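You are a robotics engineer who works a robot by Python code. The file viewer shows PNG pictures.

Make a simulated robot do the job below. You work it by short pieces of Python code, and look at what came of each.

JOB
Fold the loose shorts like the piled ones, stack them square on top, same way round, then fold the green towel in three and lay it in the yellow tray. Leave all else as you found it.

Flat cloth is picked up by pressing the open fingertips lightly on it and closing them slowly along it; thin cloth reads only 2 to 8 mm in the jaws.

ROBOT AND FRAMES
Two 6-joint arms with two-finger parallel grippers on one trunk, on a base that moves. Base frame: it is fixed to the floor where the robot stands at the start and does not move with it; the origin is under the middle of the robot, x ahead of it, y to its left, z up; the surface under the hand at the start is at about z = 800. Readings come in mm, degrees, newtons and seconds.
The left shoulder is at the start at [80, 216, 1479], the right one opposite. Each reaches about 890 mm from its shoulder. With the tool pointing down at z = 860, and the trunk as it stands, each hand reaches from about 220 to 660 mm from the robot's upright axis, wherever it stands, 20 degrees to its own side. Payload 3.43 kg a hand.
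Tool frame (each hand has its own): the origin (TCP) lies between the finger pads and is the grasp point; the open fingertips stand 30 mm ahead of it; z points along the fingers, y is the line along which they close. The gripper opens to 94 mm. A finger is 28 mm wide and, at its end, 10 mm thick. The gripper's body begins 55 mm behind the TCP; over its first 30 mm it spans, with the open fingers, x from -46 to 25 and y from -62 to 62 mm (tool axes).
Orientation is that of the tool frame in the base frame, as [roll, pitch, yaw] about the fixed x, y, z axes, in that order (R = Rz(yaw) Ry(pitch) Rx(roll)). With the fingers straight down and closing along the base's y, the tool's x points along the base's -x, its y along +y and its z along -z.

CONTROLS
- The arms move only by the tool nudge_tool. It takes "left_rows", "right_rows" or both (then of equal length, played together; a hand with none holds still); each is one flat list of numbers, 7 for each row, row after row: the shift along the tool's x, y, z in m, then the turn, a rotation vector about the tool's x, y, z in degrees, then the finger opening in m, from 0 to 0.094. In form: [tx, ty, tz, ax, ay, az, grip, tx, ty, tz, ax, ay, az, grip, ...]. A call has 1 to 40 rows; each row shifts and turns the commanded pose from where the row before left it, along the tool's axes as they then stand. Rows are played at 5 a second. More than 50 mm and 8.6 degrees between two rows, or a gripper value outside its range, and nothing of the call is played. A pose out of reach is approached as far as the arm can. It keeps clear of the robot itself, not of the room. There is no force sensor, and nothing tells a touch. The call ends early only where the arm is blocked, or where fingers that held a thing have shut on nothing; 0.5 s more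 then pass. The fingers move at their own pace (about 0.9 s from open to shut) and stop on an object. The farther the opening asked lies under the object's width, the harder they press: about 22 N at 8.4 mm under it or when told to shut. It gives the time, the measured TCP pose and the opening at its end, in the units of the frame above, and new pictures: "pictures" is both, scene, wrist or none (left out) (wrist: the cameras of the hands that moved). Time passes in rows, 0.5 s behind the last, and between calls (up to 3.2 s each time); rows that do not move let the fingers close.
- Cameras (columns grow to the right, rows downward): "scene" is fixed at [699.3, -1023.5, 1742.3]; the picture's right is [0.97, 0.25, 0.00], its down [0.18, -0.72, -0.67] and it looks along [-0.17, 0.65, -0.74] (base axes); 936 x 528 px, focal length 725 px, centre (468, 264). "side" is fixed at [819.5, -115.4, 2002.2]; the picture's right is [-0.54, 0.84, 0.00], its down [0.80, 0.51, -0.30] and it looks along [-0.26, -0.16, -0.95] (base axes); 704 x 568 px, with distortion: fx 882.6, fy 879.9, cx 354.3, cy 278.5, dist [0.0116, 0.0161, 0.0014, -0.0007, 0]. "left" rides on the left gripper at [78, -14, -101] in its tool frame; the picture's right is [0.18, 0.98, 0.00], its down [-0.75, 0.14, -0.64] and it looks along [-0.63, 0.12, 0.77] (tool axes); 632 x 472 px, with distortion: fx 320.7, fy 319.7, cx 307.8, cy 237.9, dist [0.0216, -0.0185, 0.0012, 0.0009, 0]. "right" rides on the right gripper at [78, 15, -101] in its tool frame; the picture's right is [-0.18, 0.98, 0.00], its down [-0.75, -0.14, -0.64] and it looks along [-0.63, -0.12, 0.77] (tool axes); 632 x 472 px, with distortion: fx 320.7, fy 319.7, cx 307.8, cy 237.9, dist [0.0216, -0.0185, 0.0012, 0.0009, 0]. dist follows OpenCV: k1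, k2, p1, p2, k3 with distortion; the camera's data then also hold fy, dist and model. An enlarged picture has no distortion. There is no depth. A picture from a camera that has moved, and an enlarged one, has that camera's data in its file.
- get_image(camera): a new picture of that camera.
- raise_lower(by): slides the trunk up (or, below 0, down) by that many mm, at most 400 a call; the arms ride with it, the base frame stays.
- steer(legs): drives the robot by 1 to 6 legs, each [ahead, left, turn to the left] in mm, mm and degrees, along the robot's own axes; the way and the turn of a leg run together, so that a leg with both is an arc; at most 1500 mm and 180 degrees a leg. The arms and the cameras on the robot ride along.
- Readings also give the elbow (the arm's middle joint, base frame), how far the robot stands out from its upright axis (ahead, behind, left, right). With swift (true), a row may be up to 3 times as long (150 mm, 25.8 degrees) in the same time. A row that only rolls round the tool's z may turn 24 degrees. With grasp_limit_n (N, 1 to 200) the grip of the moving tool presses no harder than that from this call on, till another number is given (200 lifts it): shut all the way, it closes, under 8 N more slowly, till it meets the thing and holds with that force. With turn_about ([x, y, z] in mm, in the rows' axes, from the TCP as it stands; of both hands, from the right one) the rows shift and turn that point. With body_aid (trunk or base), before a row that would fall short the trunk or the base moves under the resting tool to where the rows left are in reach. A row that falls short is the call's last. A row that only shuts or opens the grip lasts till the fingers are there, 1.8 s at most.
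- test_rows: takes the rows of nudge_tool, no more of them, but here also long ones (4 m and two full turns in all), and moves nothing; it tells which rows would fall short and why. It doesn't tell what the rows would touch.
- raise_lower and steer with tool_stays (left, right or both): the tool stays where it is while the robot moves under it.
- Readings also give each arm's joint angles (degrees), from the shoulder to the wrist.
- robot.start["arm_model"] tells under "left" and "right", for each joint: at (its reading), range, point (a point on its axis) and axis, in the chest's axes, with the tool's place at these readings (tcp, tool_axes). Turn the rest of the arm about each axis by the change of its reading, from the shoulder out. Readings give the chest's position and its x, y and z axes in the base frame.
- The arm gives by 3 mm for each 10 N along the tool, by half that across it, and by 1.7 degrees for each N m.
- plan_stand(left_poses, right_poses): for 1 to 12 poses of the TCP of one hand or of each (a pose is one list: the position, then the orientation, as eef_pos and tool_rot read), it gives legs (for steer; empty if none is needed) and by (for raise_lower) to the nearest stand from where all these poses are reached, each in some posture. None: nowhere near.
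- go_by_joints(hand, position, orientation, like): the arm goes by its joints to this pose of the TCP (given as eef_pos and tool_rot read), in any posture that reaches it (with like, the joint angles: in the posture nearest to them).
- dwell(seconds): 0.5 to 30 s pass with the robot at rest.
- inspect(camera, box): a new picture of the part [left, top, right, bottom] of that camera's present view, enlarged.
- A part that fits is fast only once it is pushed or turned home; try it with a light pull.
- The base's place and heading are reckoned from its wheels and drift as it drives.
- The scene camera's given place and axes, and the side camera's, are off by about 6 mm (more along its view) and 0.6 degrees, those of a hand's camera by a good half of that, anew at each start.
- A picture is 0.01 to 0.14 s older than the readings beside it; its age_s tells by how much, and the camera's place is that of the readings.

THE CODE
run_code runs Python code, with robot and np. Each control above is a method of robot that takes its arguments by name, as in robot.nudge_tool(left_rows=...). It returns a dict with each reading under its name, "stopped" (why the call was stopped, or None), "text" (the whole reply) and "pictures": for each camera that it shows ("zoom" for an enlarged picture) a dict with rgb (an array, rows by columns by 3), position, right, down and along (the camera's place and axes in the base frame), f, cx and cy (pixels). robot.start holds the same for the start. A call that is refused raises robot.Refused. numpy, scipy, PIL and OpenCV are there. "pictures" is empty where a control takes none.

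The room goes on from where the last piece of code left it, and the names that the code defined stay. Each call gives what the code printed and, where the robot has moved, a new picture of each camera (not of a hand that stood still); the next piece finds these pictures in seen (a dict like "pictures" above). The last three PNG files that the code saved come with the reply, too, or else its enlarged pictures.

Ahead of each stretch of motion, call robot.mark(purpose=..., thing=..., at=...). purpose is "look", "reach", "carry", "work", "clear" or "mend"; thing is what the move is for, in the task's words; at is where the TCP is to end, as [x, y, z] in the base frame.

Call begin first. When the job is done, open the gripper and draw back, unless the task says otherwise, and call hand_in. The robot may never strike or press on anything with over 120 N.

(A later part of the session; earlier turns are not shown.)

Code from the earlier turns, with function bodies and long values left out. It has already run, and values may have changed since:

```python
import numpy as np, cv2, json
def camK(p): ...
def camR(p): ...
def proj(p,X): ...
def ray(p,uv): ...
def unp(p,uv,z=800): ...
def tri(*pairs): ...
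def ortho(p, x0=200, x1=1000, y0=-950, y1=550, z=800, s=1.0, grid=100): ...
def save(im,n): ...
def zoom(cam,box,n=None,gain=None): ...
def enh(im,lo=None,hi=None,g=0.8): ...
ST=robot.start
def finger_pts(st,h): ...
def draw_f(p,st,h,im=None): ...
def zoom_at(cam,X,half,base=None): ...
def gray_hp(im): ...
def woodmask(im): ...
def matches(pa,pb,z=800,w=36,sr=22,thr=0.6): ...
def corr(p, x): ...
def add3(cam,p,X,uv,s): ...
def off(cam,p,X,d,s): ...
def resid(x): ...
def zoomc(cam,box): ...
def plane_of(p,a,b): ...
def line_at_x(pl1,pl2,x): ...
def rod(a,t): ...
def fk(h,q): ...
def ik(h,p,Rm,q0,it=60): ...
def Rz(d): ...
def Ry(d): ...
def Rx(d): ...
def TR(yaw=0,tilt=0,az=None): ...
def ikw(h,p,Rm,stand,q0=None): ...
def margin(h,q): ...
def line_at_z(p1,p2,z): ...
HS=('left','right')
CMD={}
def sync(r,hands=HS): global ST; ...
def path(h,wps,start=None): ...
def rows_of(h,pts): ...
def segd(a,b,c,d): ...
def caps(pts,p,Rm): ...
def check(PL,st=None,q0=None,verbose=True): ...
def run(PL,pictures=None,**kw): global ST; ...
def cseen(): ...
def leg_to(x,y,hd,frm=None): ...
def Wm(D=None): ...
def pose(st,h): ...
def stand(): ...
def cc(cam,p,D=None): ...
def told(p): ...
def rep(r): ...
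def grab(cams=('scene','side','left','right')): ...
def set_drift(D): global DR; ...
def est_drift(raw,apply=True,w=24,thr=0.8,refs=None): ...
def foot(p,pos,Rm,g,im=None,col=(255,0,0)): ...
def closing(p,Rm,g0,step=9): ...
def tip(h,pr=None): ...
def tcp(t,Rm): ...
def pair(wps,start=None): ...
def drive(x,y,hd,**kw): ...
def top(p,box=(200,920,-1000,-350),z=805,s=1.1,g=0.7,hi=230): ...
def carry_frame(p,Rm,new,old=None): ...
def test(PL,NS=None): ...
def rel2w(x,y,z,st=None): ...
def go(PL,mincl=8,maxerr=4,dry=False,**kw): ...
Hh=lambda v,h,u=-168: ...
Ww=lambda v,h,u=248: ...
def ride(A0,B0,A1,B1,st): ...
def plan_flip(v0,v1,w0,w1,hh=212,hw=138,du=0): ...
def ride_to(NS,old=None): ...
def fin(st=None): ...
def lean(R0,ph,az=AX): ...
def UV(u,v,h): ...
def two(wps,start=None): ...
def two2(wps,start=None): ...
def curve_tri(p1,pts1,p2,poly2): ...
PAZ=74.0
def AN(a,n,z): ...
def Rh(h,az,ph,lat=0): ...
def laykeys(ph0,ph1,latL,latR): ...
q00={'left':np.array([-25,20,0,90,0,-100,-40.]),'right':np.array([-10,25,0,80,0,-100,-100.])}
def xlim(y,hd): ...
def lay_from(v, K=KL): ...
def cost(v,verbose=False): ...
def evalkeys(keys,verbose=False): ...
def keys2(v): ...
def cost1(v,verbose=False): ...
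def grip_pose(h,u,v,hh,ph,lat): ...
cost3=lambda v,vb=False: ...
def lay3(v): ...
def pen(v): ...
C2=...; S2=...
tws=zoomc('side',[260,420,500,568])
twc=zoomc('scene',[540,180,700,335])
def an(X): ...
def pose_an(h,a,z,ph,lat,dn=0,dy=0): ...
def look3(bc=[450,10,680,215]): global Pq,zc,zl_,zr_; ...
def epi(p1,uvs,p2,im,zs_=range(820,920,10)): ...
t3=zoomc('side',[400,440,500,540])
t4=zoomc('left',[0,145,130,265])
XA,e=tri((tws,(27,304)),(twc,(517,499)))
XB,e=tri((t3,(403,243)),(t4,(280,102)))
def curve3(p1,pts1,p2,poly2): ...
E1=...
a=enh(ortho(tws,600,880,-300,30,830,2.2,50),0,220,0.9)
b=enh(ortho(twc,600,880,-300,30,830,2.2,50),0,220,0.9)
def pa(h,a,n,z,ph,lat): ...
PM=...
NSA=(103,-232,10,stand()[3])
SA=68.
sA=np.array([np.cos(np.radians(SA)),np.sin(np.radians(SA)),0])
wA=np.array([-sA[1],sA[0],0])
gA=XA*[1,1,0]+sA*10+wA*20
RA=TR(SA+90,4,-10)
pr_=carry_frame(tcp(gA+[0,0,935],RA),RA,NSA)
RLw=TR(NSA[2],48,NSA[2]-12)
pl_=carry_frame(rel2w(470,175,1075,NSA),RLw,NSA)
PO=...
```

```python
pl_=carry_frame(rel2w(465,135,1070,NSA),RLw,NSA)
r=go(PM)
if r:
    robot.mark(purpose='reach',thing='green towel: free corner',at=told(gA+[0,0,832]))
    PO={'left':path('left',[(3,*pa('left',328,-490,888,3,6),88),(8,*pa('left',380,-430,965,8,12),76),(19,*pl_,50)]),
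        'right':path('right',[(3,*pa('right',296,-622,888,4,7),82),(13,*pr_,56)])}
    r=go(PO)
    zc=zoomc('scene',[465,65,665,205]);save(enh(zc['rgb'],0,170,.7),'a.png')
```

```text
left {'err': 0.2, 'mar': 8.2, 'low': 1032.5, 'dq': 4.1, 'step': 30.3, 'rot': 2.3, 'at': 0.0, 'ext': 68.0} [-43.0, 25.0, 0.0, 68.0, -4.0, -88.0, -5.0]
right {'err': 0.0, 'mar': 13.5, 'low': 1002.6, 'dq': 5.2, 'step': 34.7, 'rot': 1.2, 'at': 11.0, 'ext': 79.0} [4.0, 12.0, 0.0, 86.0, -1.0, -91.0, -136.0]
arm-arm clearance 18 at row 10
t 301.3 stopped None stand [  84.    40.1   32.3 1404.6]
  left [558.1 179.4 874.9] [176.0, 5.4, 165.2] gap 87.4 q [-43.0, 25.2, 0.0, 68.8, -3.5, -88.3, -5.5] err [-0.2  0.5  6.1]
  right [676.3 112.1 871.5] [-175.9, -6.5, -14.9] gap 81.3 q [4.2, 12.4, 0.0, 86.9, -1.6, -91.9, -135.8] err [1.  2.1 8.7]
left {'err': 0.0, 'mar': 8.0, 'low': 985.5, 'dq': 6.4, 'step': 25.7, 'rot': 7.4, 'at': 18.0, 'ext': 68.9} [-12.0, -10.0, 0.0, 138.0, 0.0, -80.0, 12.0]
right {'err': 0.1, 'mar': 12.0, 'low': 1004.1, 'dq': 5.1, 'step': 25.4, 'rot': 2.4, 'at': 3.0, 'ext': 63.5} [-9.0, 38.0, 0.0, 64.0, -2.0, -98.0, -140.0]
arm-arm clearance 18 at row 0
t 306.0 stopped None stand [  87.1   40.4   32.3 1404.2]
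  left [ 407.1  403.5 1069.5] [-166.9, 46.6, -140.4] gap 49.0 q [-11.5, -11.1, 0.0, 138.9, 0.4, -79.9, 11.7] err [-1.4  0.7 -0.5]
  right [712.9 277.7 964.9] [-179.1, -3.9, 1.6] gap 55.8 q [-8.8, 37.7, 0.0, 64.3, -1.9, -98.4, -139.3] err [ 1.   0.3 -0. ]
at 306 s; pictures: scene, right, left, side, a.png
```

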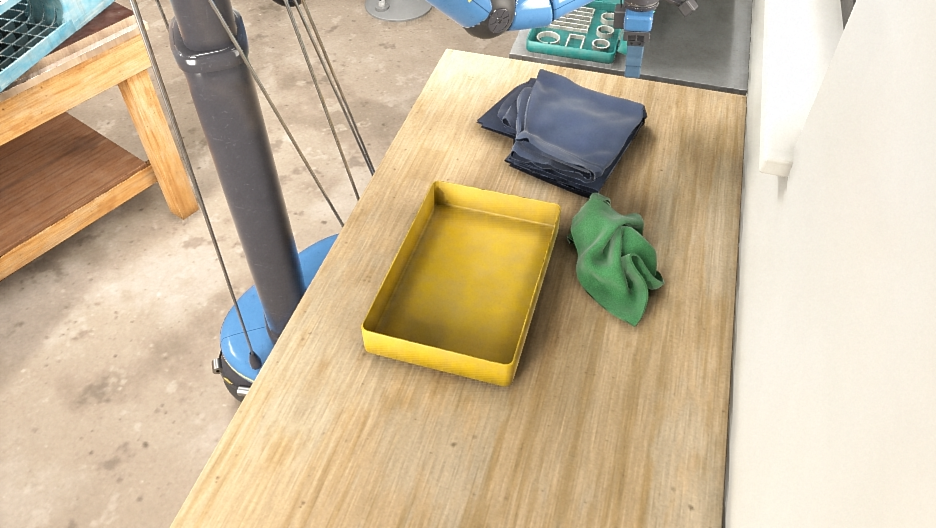

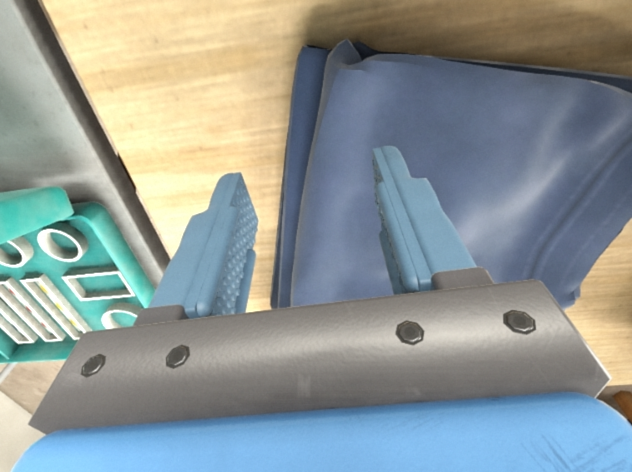

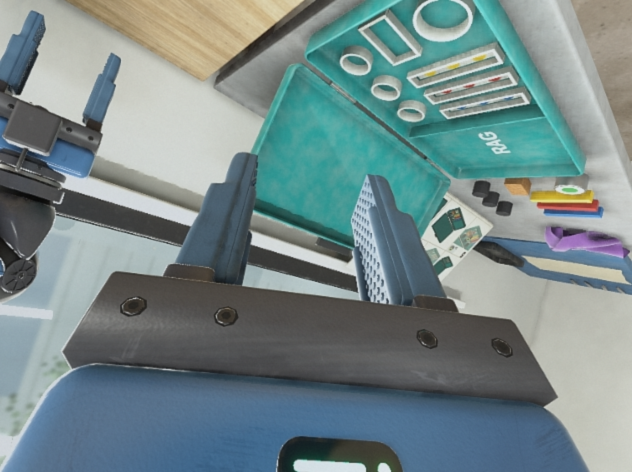

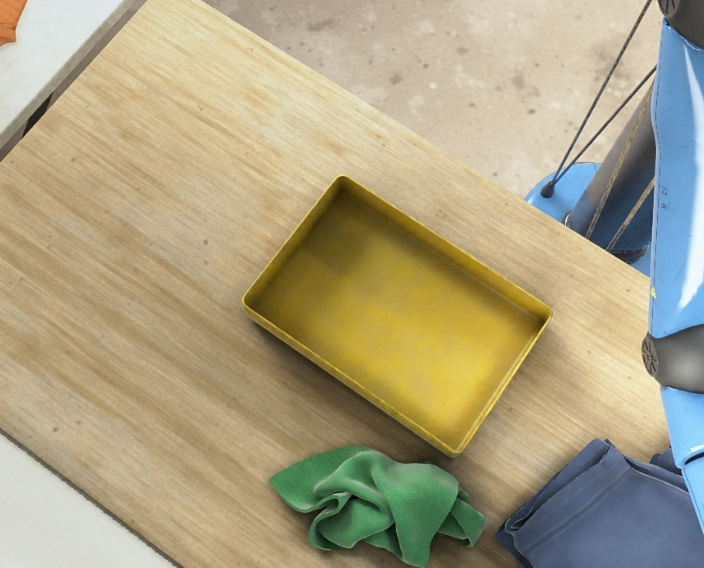

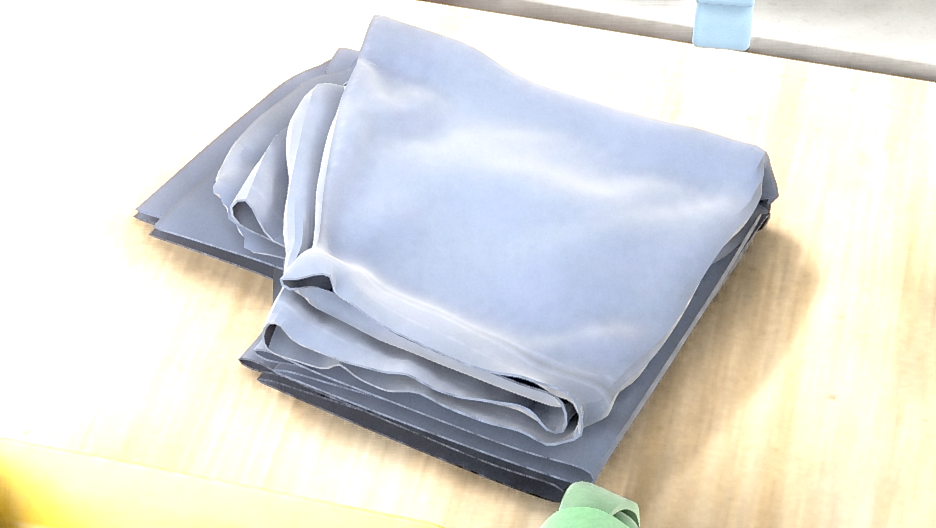

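```python
r=drive(*NSA[:3])
raw=grab();est_drift({'right':raw['right']},apply=True,w=20,refs=(S2,C2));sync(ST)
Pq={c:cc(c,p) for c,p in raw.items()}
print(tip('right'),stand())
zr_=zoomc('right',[170,20,490,260])
im=zr_['rgb'].copy();foot(zr_,tcp(gA+[0,0,801],RA),RA,56,im)
q=proj(zr_,[XA])[0];cv2.circle(im,(int(q[0]),int(q[1])),3,(0,0,255),-1);save(im,'a.png')
```

```text
t 308.5 stopped None stand [ 105.2 -228.6   10.2 1404.2]
  left [ 538.3  -13.5 1068.8] [-166.7, 46.5, -162.4] gap 49.0 q [-11.5, -11.0, 0.0, 138.9, 0.4, -79.9, 11.6] err [0. 0. 0.]
  right [ 774.2 -244.9  964.6] [-179.2, -4.0, -20.5] gap 55.8 q [-8.8, 37.7, 0.0, 64.2, -1.9, -98.3, -139.3] err [0. 0. 0.]
matches 52 centre [ 778. -165.] shift [ 0.79 -5.52 -0.33] median resid 0.32 {'right': array([ 0.8, -5.6])}
DR [12.52  1.42 -1.91]
[ 776.66103183 -250.79450119  934.67599565] (np.float64(105.66766481616222), np.float64(-230.21201455353238), np.float64(9.823040575542647), np.float64(1404.2))
at 308 s; pictures: scene, right, left, side, a.png
```

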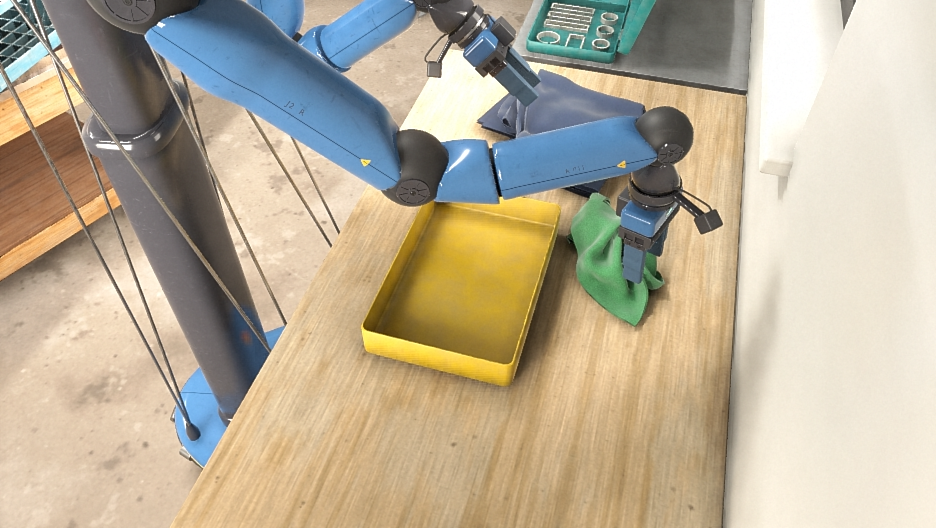

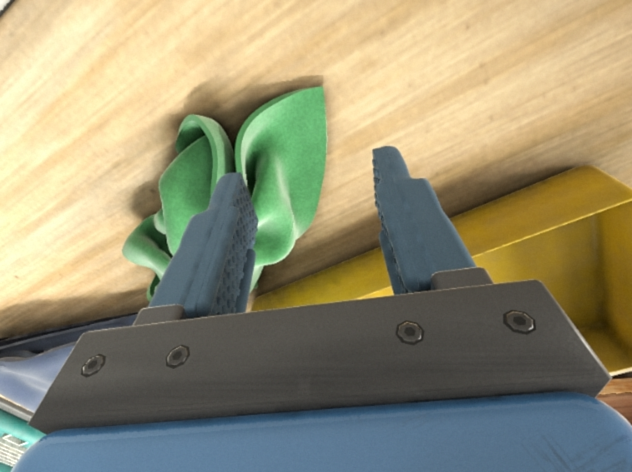

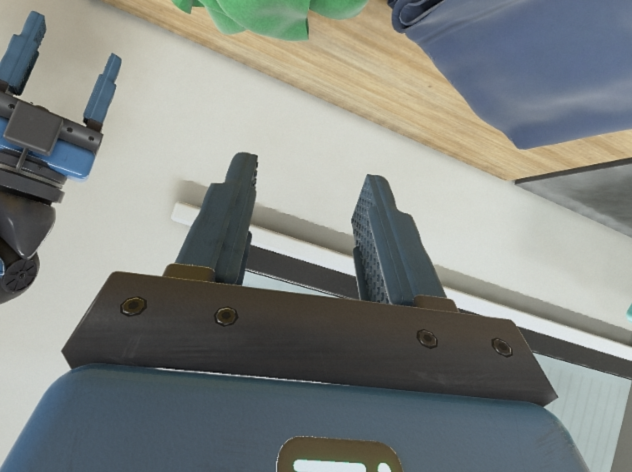

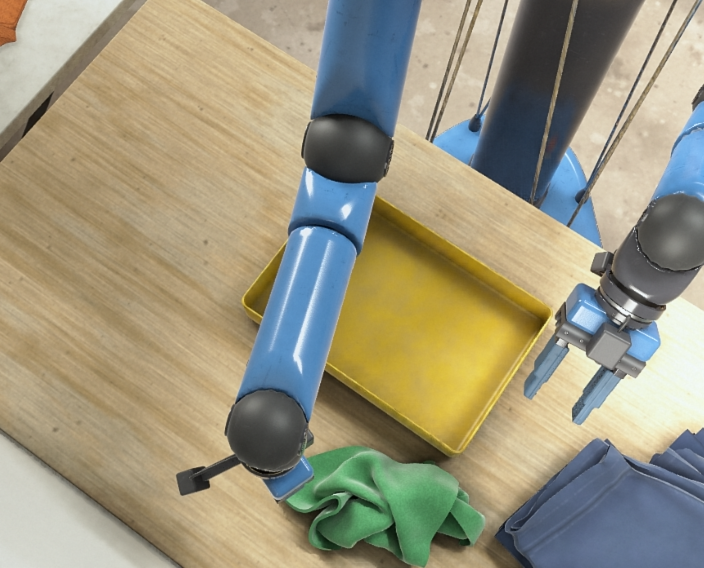

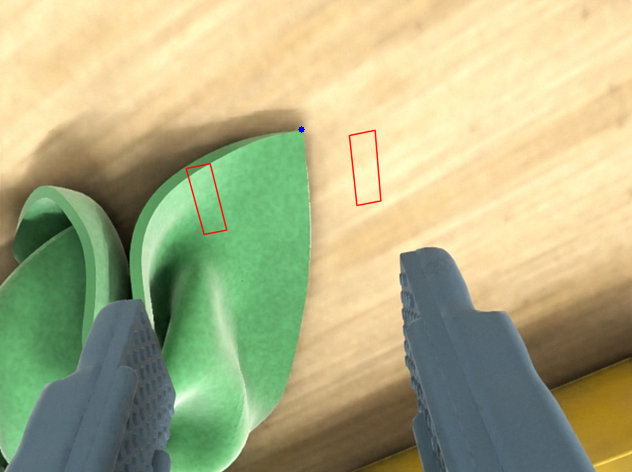

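```python
gA=XA*[1,1,0]+sA*15+wA*22
RA2=Rh('right',SA,4,2);pA_=tcp(gA+[0,0,800.6],RA2)
PA_=path('right',[(5,pA_+[0,0,35],RA2,50),(9,pA_,RA2,50)])+[(pA_,RA2,50)]+closing(pA_,RA2,50,8)
r=go({'right':PA_})
zr_=zoomc('right',[190,60,450,260]);save(zr_['rgb'],'a.png')
```

```text
left {'err': 0.0, 'mar': 8.3, 'low': 986.6, 'dq': 0.0, 'step': 0.0, 'rot': 0.0, 'at': 0.0, 'ext': 138.7} [-12.0, -11.0, 0.0, 139.0, 0.0, -80.0, 12.0]
right {'err': 0.1, 'mar': 18.1, 'low': 1082.2, 'dq': 5.5, 'step': 26.5, 'rot': 1.1, 'at': 9.0, 'ext': 31.1} [-8.0, 42.0, 0.0, 31.0, 2.0, -69.0, -141.0]
arm-arm clearance 186 at row 0
t 314.1 stopped None stand [ 104.3 -233.6    9.8 1404.2]
  left [ 539.   -20.1 1069.8] [-166.9, 46.6, -162.6] gap 49.0 q [-11.5, -11.0, 0.0, 138.9, 0.4, -79.8, 11.6] err [-1.  -2.5  1. ]
  right [ 771.6 -246.9  832.9] [-175.6, -2.2, -20.3] gap 5.4 q [-8.1, 42.3, 0.0, 31.5, 2.1, -69.4, -140.7] err [ 0.5 -1.1  2.4]
at 314 s; pictures: scene, right, side, a.png
```

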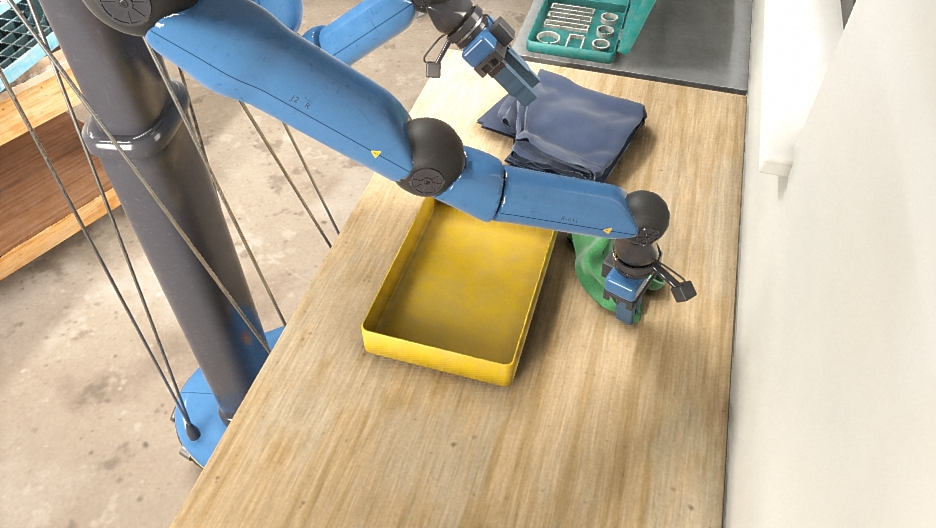

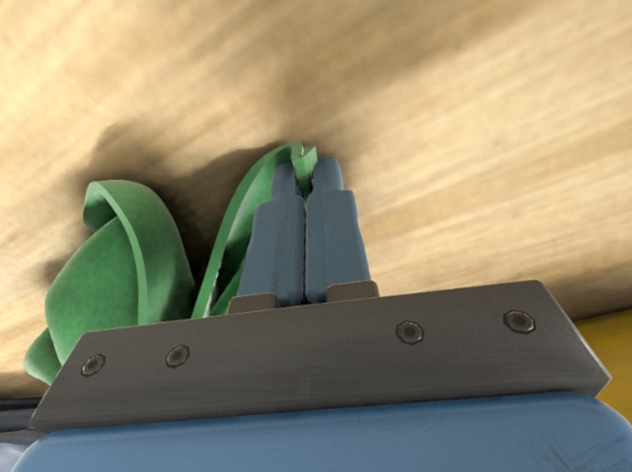

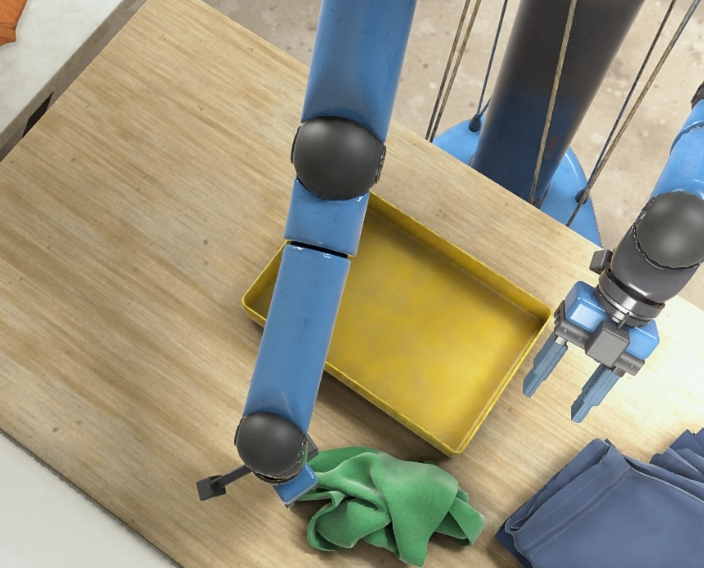

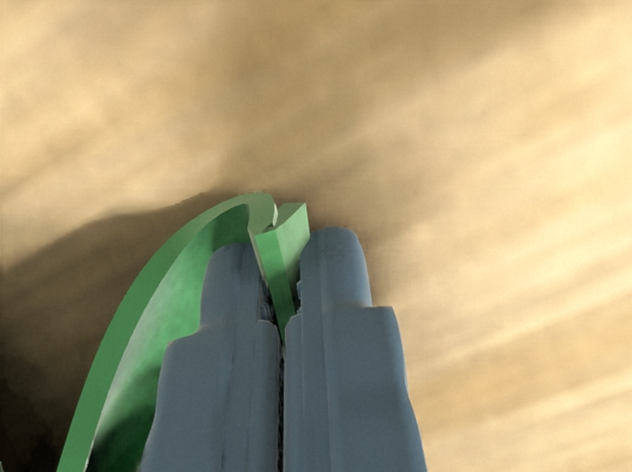

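```python
robot.mark(purpose='carry',thing='green towel to the free end of the table',at=told([690,-760,1315]))
hd=stand()[2]
R1=Rh('right',SA+2,0,14);R2=Rh('right',SA+7,0,42);R3=Rh('right',hd+72,0,62)
PL={'right':path('right',[(4,tcp([775,-243,880],R1),R1,0),(10,tcp([782,-225,1090],R2),R2,0),(18,tcp(rel2w(675,-95,1310),R3),R3,0)])}
r=go(PL)
if r:
    zc=zoomc('scene',[540,0,820,330]);save(zc['rgb'],'a.png')
```

```text
left {'err': 0.0, 'mar': 8.5, 'low': 986.5, 'dq': 0.0, 'step': 0.0, 'rot': 0.0, 'at': 0.0, 'ext': 138.5} [-11.0, -11.0, 0.0, 139.0, 1.0, -80.0, 11.0]
right {'err': 0.2, 'mar': 9.9, 'low': 1044.1, 'dq': 10.7, 'step': 37.5, 'rot': 5.3, 'at': 1.0, 'ext': 35.0} [-25.0, 40.0, 0.0, 113.0, -37.0, -97.0, -162.0]
arm-arm clearance 119 at row 9
t 318.1 stopped None stand [ 105.3 -233.5    9.8 1404.2]
  left [ 539.7  -20.1 1069.5] [-166.9, 46.6, -162.6] gap 49.0 q [-11.5, -11.0, 0.0, 138.9, 0.4, -79.9, 11.6] err [-0.3 -2.5  0.7]
  right [ 759.3 -211.3 1325.2] [-179.7, -61.9, -6.6] gap 4.8 q [-24.7, 40.5, 0.0, 113.5, -37.2, -98.0, -162.4] err [-0.1 -3.   1.1]
at 318 s; pictures: scene, right, side, a.png
```

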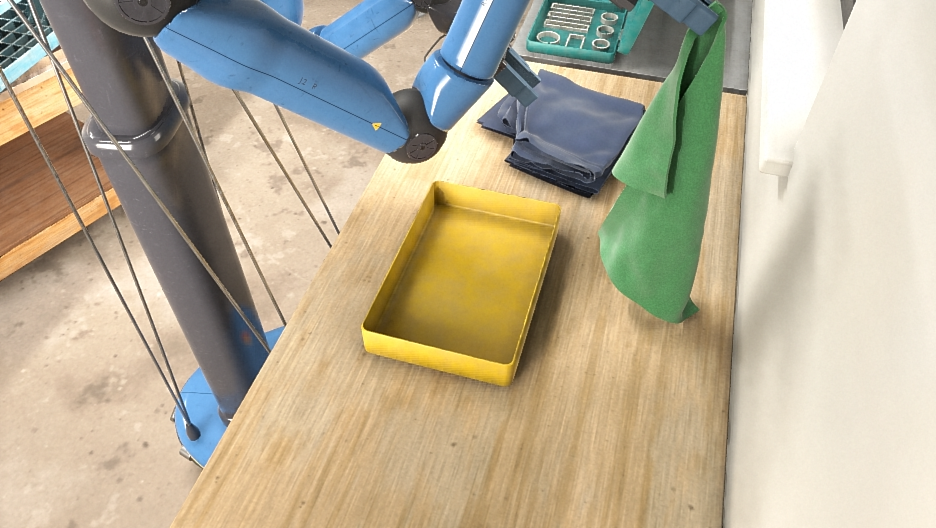

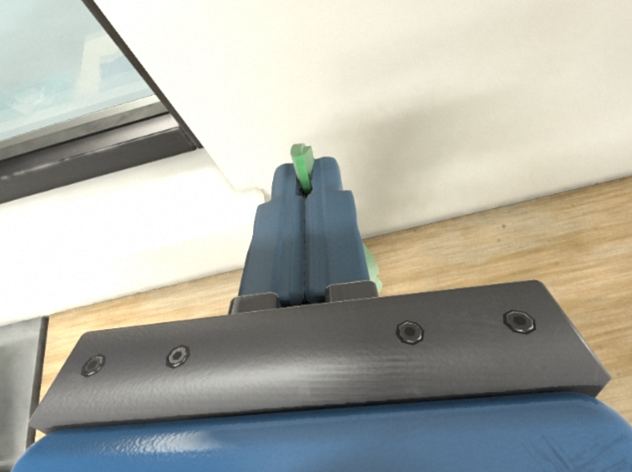

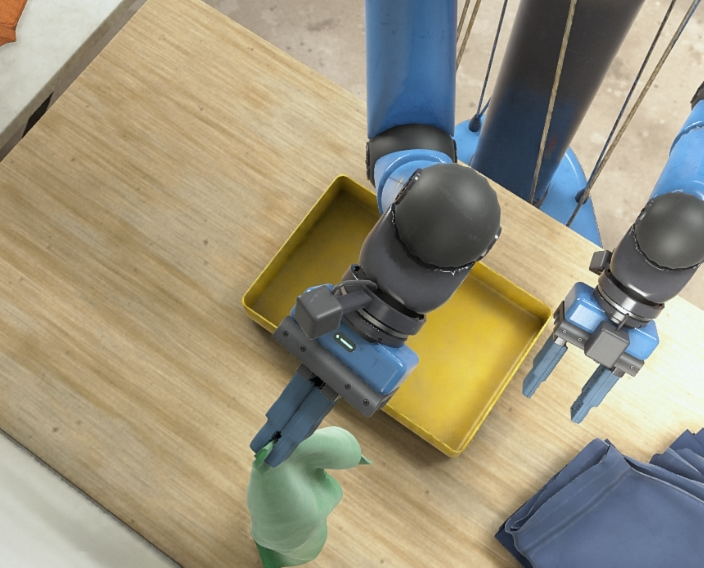

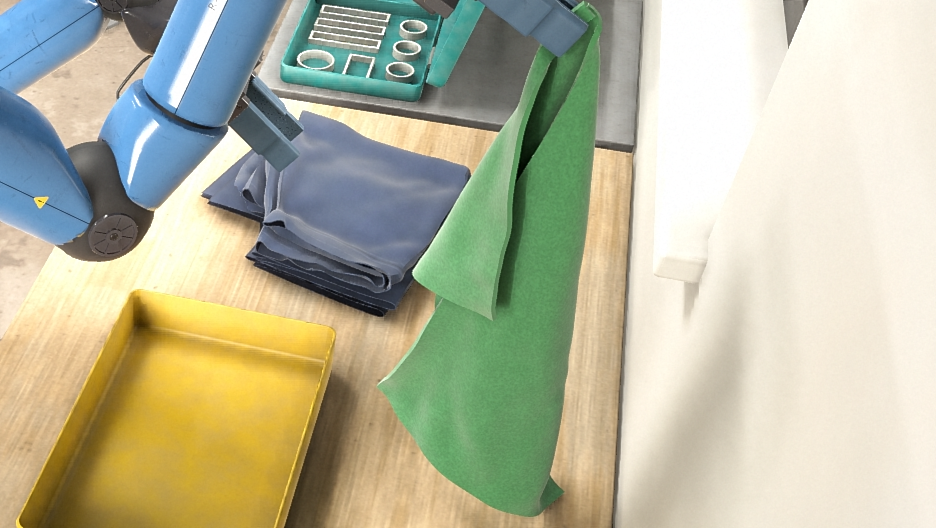

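```python
Pq={c:cc(c,p) for c,p in grab().items()}
zs=zoomc('side',[220,410,400,568]);save(zs['rgb'],'a.png')
save(Pq['left']['rgb'],'b.png')
zl_=zoomc('left',[0,0,240,240]);save(zl_['rgb'],'c.png')
```

```text
at 321 s; pictures: a.png, b.png, c.png
```

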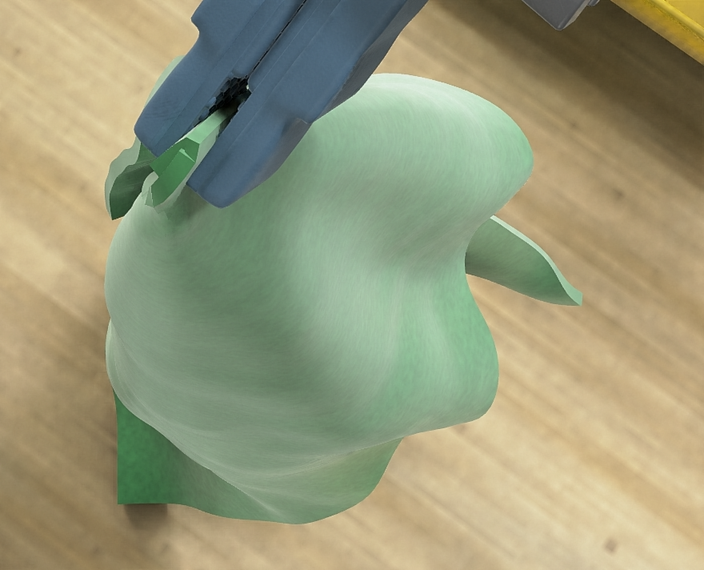

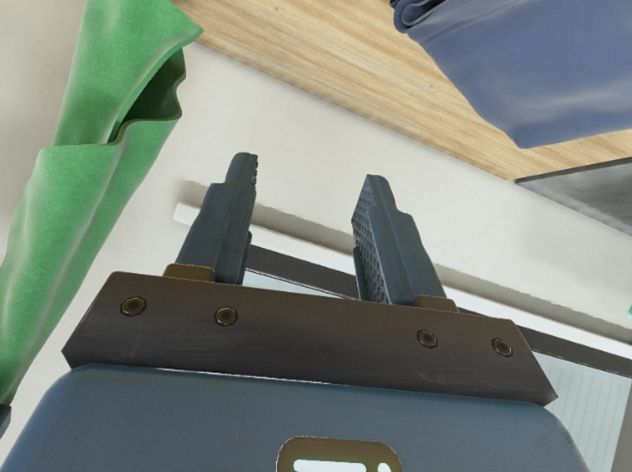

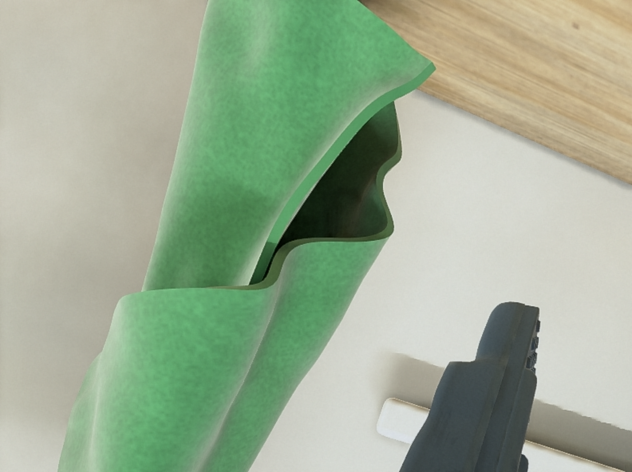

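```python
TA=tip('right');print('tip',TA.round())
for nm,a,b in(('B',(zc,(492,318)),(zs,(112,218))),('B?',(zc,(492,318)),(zs,(108,170))),('D',(zc,(378,383)),(zs,(582,303))),('C',(zc,(563,492)),(zs,(118,503))),('Dl',(zc,(378,383)),(zl_,(435,68))),('bend',(zc,(413,275)),(zl_,(122,297))),('bend2',(zc,(413,275)),(zl_,(200,288))),('A',(zc,(585,3)),(zs,(190,143)))):
    X,e=tri(a,b);print(nm,X,e,round(np.linalg.norm(X-TA)))
z1=zoomc('scene',[600,20,740,230]);save(z1['rgb'],'a.png')
z2=zoomc('side',[225,420,295,490]);save(z2['rgb'],'b.png')
```

```text
tip [ 786. -212. 1310.]
B [ 788.3 -258.7 1073.7] [14.3, 14.3] 241
B? [ 782.7 -266.7 1081. ] [9.5, 9.5] 235
D [ 710.1 -135.7  848.5] [22.2, 22.2] 474
C [ 880.8 -238.1  849.5] [3.9, 3.9] 471
Dl [ 701.7 -145.4  893. ] [26.1, 26.1] 431
bend [ 701.8 -206.1 1060.6] [2.8, 2.8] 263
bend2 [ 702.9 -183.7 1045. ] [0.2, 0.2] 279
A [ 785.7 -214.4 1336.6] [0.9, 0.9] 27
at 321 s; pictures: a.png, b.png
```

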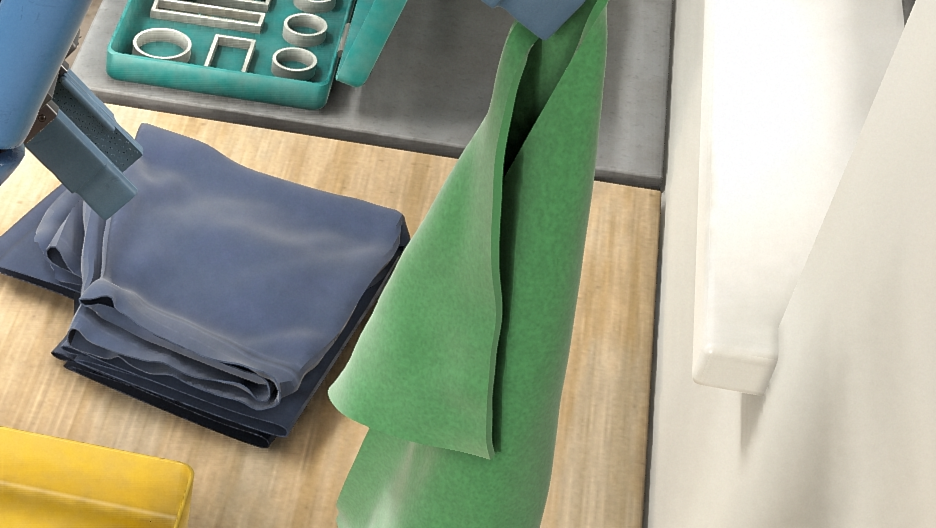

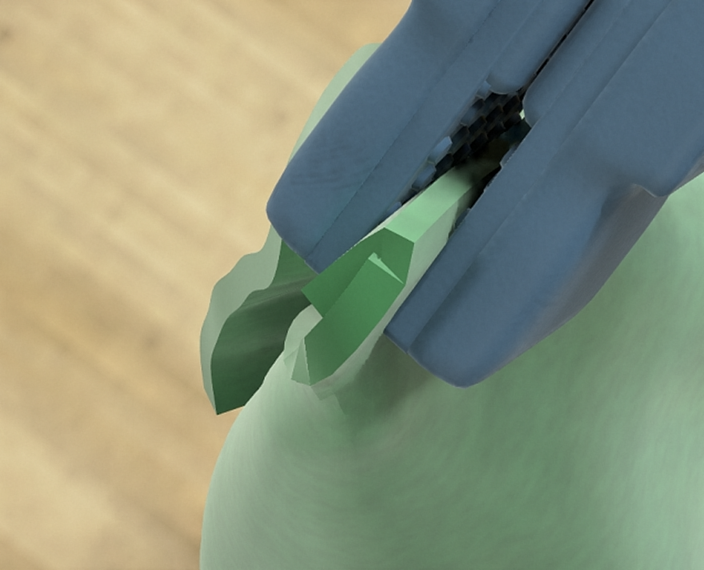

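```python
zc=zoomc('scene',[540,0,820,340]);zs=zoomc('side',[220,410,400,568]);zl_=zoomc('left',[0,0,240,240])
save(zc['rgb'],'a.png');save(np.hstack([cv2.resize(zl_['rgb'],(763,570)),zs['rgb']]),'b.png')
```

```text
at 321 s; pictures: a.png, b.png
```

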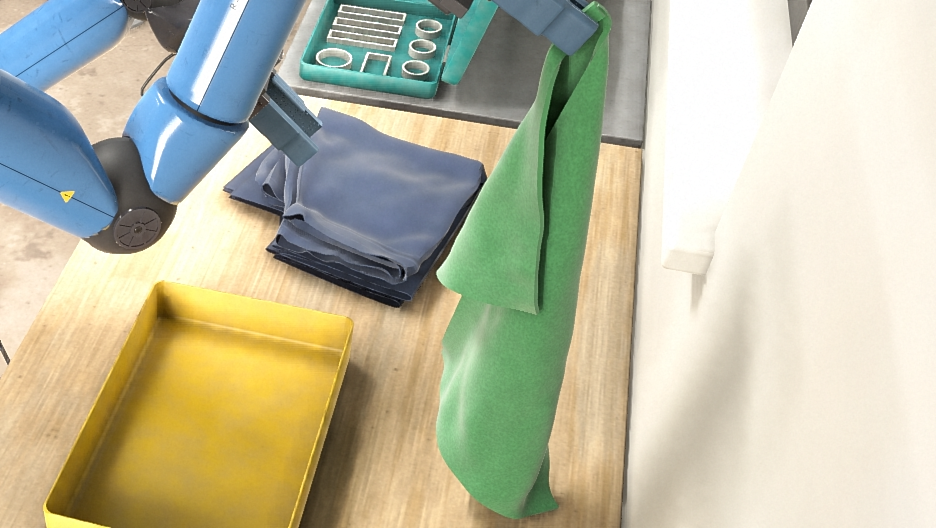

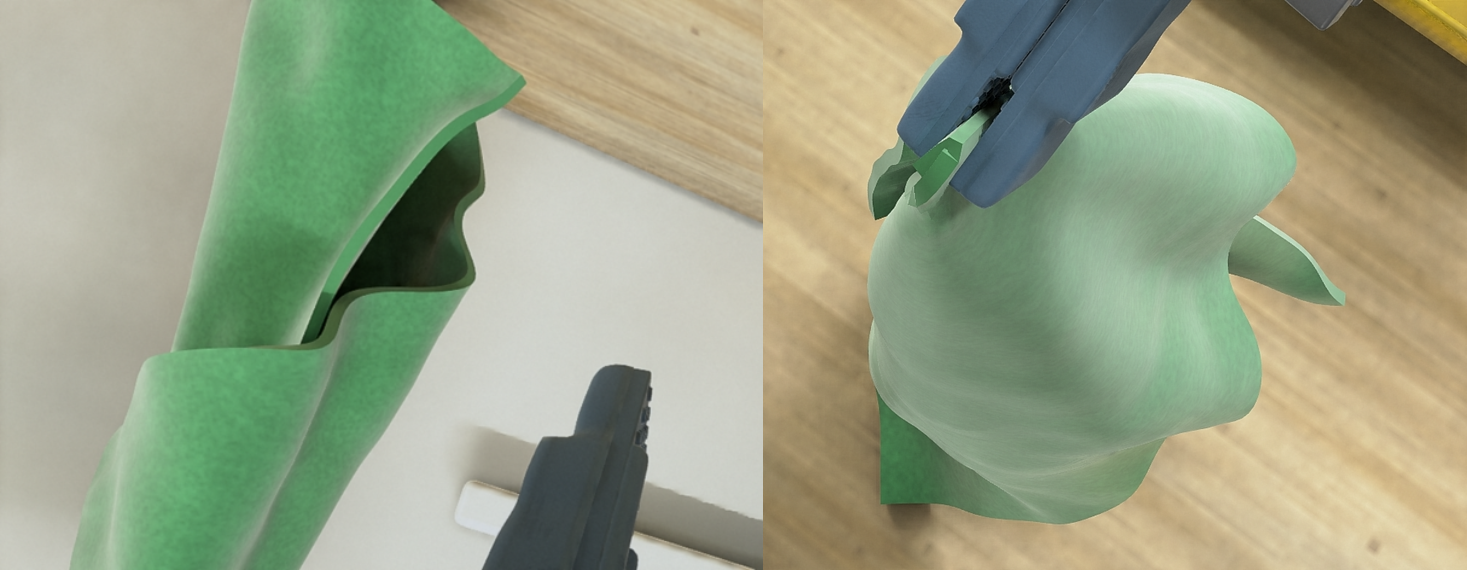

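```python
for nm,a,b in(('B',(zc,(537,313)),(zs,(112,218))),('D',(zl_,(435,68)),(zs,(582,303))),('C',(zc,(559,507)),(zs,(118,503))),('bend',(zc,(437,274)),(zl_,(200,288)))):
    X,e=tri(a,b);print(nm,X,e,round(np.linalg.norm(X-TA)))
curve3(zc,[(510,309),(480,301),(455,292),(440,281)],zl_,[(60,310),(122,297),(160,290),(265,287)])
curve3(zl_,[(122,297),(160,290),(265,287),(295,243),(390,233),(380,175),(400,155),(395,100)],zs,[(150,90),(200,60),(370,75),(440,80),(500,110),(533,160),(500,210),(467,250),(470,285),(497,360),(485,415),(400,440),(370,495),(300,522),(118,503)])
```

```text
B [ 801.7 -259.6 1076.6] [0.9, 0.9] 239
D [ 736.1 -135.7  896.5] [0.5, 0.5] 423
C [ 879.7 -242.3  803.9] [0.6, 0.6] 516
bend [ 712.3 -188.6 1043.2] [0.5, 0.5] 278
(510, 309) (array([ 783.8, -202.5, 1026.5]), [0.0, 0.0])
(480, 301) (array([ 754.6, -215.2, 1041.4]), [0.1, 0.1])
(455, 292) (array([ 730.1, -231.6, 1061.3]), [0.0, 0.0])
(440, 281) (array([ 715.5, -213.4, 1055.8]), [0.0, 0.0])
(122, 297) (array([ 726.2, -221.8, 1056.4]), [0.0, 0.0])
(160, 290) (array([ 715.5, -203.9, 1049.5]), [0.2, 0.2])
(265, 287) (array([ 722.4, -168.8, 1032.4]), [0.0, 0.0])
(295, 243) (array([ 747.2, -172.4, 1002.6]), [0.0, 0.0])
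(390, 233) (array([ 788.1, -143.1,  968.5]), [0.0, 0.0])
(380, 175) (array([ 767.4, -152.2,  946.7]), [0.1, 0.1])
(400, 155) (array([ 774. , -147.7,  929.3]), [0.0, 0.0])
(395, 100) (array([ 763.4, -156.2,  906.5]), [0.1, 0.1])
at 321 s; pictures: none, as the robot has not moved
```

```python
print(robot.start['arm_model']['right']['range'],robot.start['arm_model']['left']['range'])
Rr0=CMD['right'][1]
def rollz(Rm,a): return Rm@Rz(a)
Rr1=rollz(Rh('right',hd+78,0,60),140)
print('cam dir',Rr0[:,0].round(2),Rr1[:,0].round(2),rollz(Rr0,70)[:,0].round(2))
tR=rel2w(655,-95,1345)
RLp=TR(hd-5,72,hd-5)
PL={'right':path('right',[(11,tcp((tR+TA)/2+[0,0,12],rollz(Rr0,70)),rollz(Rr0,70),0),(22,tcp(tR,Rr1),Rr1,0)]),
    'left':path('left',[(22,tcp(rel2w(480,60,1075),RLp),RLp,50)])}
go(PL,dry=True)
```

```text
[[-107.0, 107.0], [-66.0, 124.0], [0.0, 0.0], [2.0, 147.0], [-164.0, 164.0], [-115.0, 115.0], [-172.0, 172.0]] [[-107.0, 107.0], [-66.0, 124.0], [0.0, 0.0], [2.0, 147.0], [-164.0, 164.0], [-115.0, 115.0], [-172.0, 172.0]]
cam dir [ 0.46 -0.07  0.88] [-0.41 -0.63 -0.66] [ 0.03 -0.95  0.3 ]
left {'err': 0.3, 'mar': 8.1, 'low': 986.6, 'dq': 3.0, 'step': 5.4, 'rot': 1.8, 'at': 5.0, 'ext': 133.2} [-38.0, -19.0, 0.0, 133.0, -40.0, -53.0, 38.0]
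right {'err': 0.2, 'mar': 9.6, 'low': 1097.8, 'dq': 8.1, 'step': 3.9, 'rot': 8.5, 'at': 14.0, 'ext': 113.1} [-23.0, 44.0, 0.0, 118.0, -31.0, -105.0, -30.0]
arm-arm clearance 54 at row 21
dry ok
at 321 s; pictures: scene, side
```

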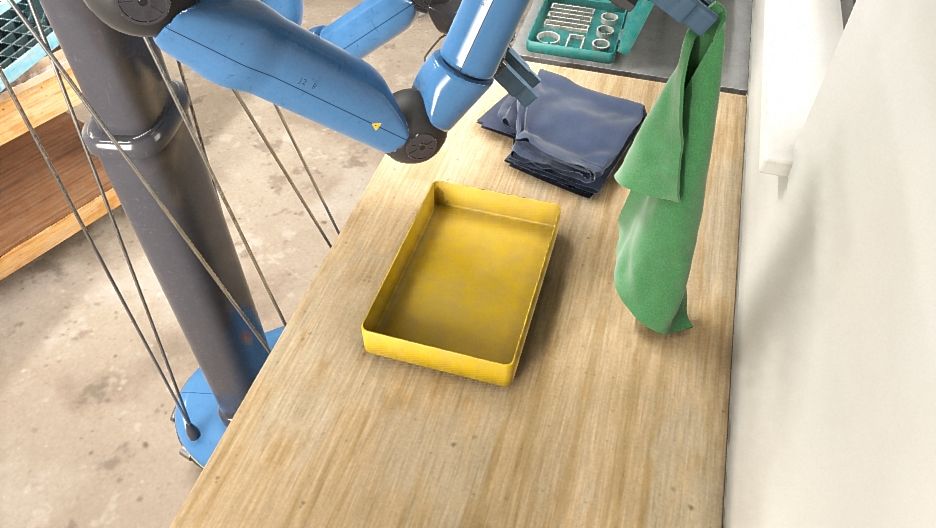

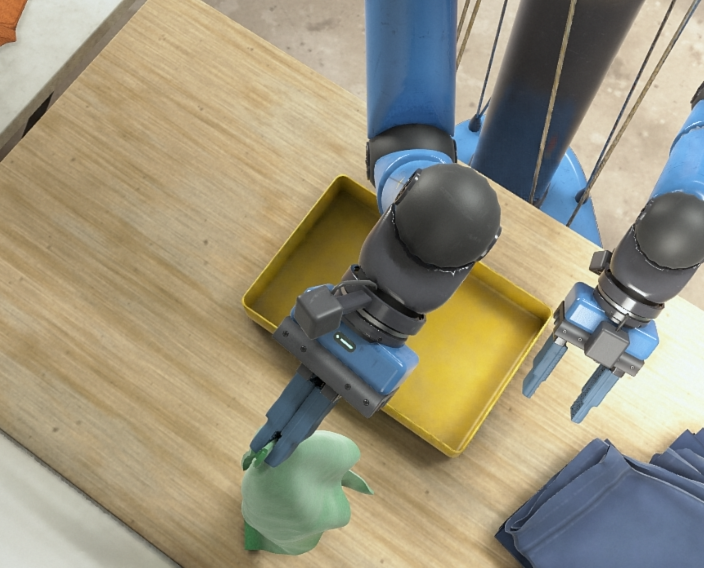

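```python
robot.mark(purpose='reach',thing='green towel: second corner',at=told([720,-170,1120]))
r=go(PL)
print('done')
```

```text
left {'err': 0.3, 'mar': 8.1, 'low': 986.6, 'dq': 3.0, 'step': 5.4, 'rot': 1.8, 'at': 5.0, 'ext': 133.2} [-38.0, -19.0, 0.0, 133.0, -40.0, -53.0, 38.0]
right {'err': 0.2, 'mar': 9.6, 'low': 1097.8, 'dq': 8.1, 'step': 3.9, 'rot': 8.5, 'at': 14.0, 'ext': 113.1} [-23.0, 44.0, 0.0, 118.0, -31.0, -105.0, -30.0]
arm-arm clearance 54 at row 21
t 326.0 stopped None stand [ 105.3 -233.5    9.8 1404.2]
  left [ 539.9  -97.2 1084.6] [180.0, 71.8, -173.4] gap 49.0 q [-37.9, -18.3, 0.0, 133.2, -39.6, -53.7, 37.5] err [ 0.4 -2.3  0.3]
  right [ 740.5 -217.8 1360.1] [-132.2, 41.6, -120.9] gap 4.8 q [-22.9, 44.2, 0.0, 118.9, -30.6, -105.8, -29.9] err [-0.4 -3.5  0.1]
done
at 326 s; pictures: scene, right, left, side
```

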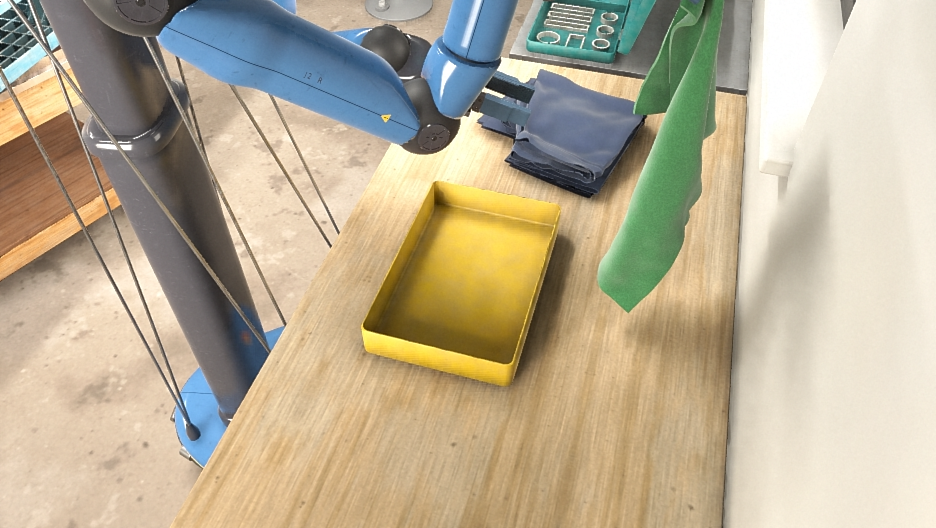

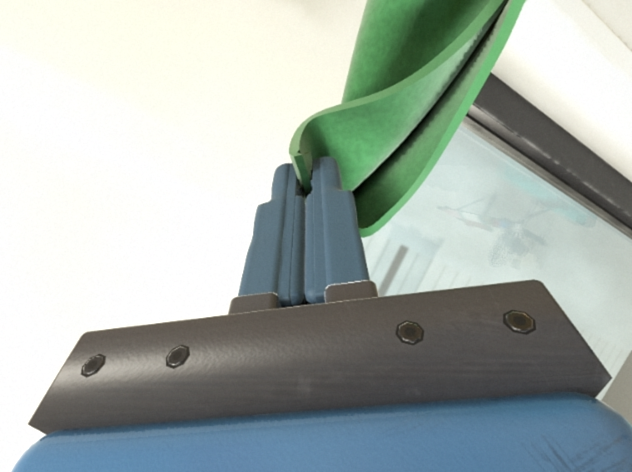

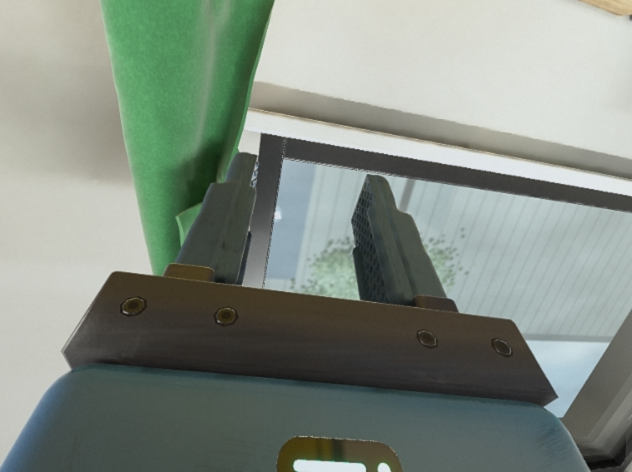

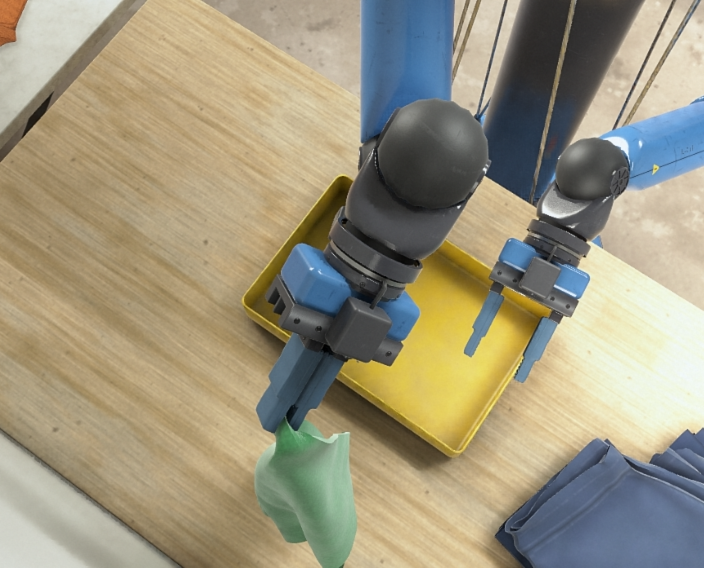

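```python
Pq={c:cc(c,p) for c,p in grab().items()}
zc=zoomc('scene',[540,0,820,340]);zs=zoomc('side',[220,380,420,568])
save(zc['rgb'],'a.png');save(zs['rgb'],'b.png');save(Pq['left']['rgb'],'c.png')
```

```text
at 329 s; pictures: a.png, b.png, c.png
```

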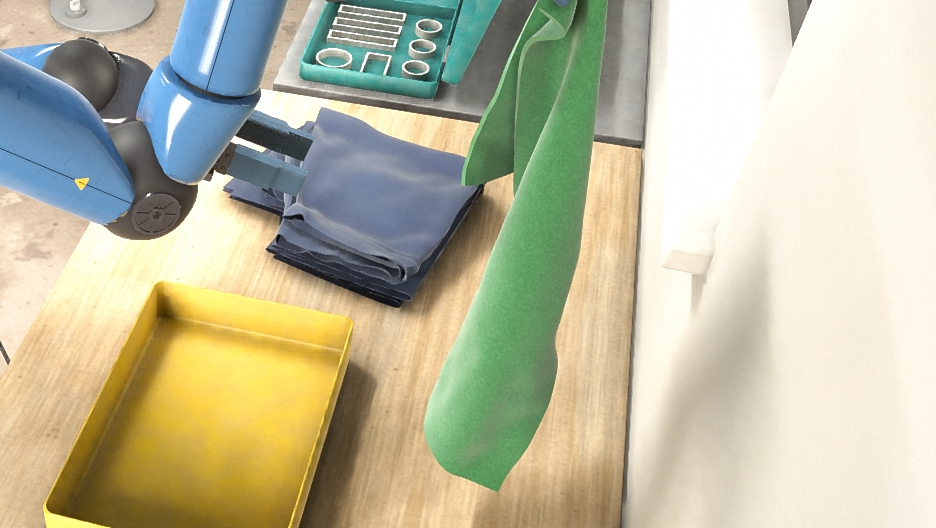

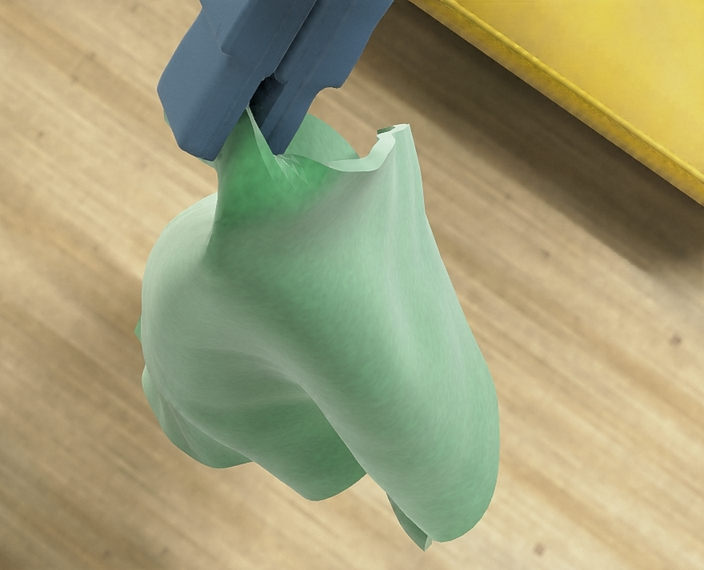

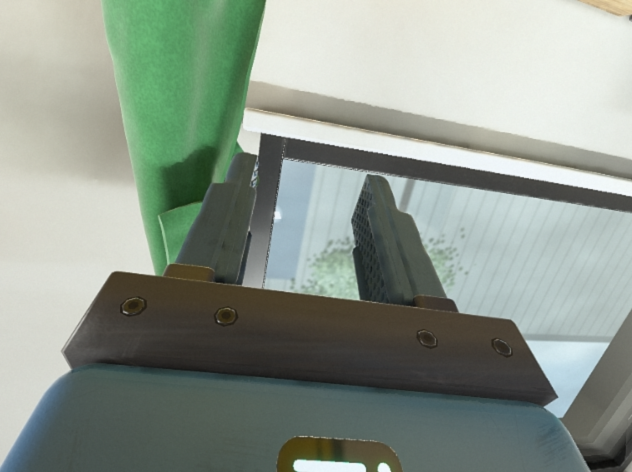

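```python
z1=zoomc('scene',[610,0,730,140]);z2=zoomc('side',[290,400,380,490]);zl_=zoomc('left',[110,150,270,290])
save(z1['rgb'],'a.png');save(z2['rgb'],'b.png');save(zl_['rgb'],'c.png')
print(tri((zc,(463,184)),(Pq['left'],(158,214))),tri((zc,(463,184)),(zs,(377,130))),tri((zc,(463,184)),(zs,(410,125))))
print('C',tri((zc,(499,491)),(zs,(136,335))),tip('right'))
```

```text
(array([ 719. , -201.6, 1154.4]), [1.7, 1.7]) (array([ 720.9, -203.7, 1157.4]), [2.2, 2.2]) (array([ 717.2, -196.5, 1153. ]), [1.6, 1.6])
C (array([ 813.6, -274.5,  849.6]), [1.4, 1.4]) [ 766.86284209 -215.36067581 1345.        ]
at 330 s; pictures: a.png, b.png, c.png
```

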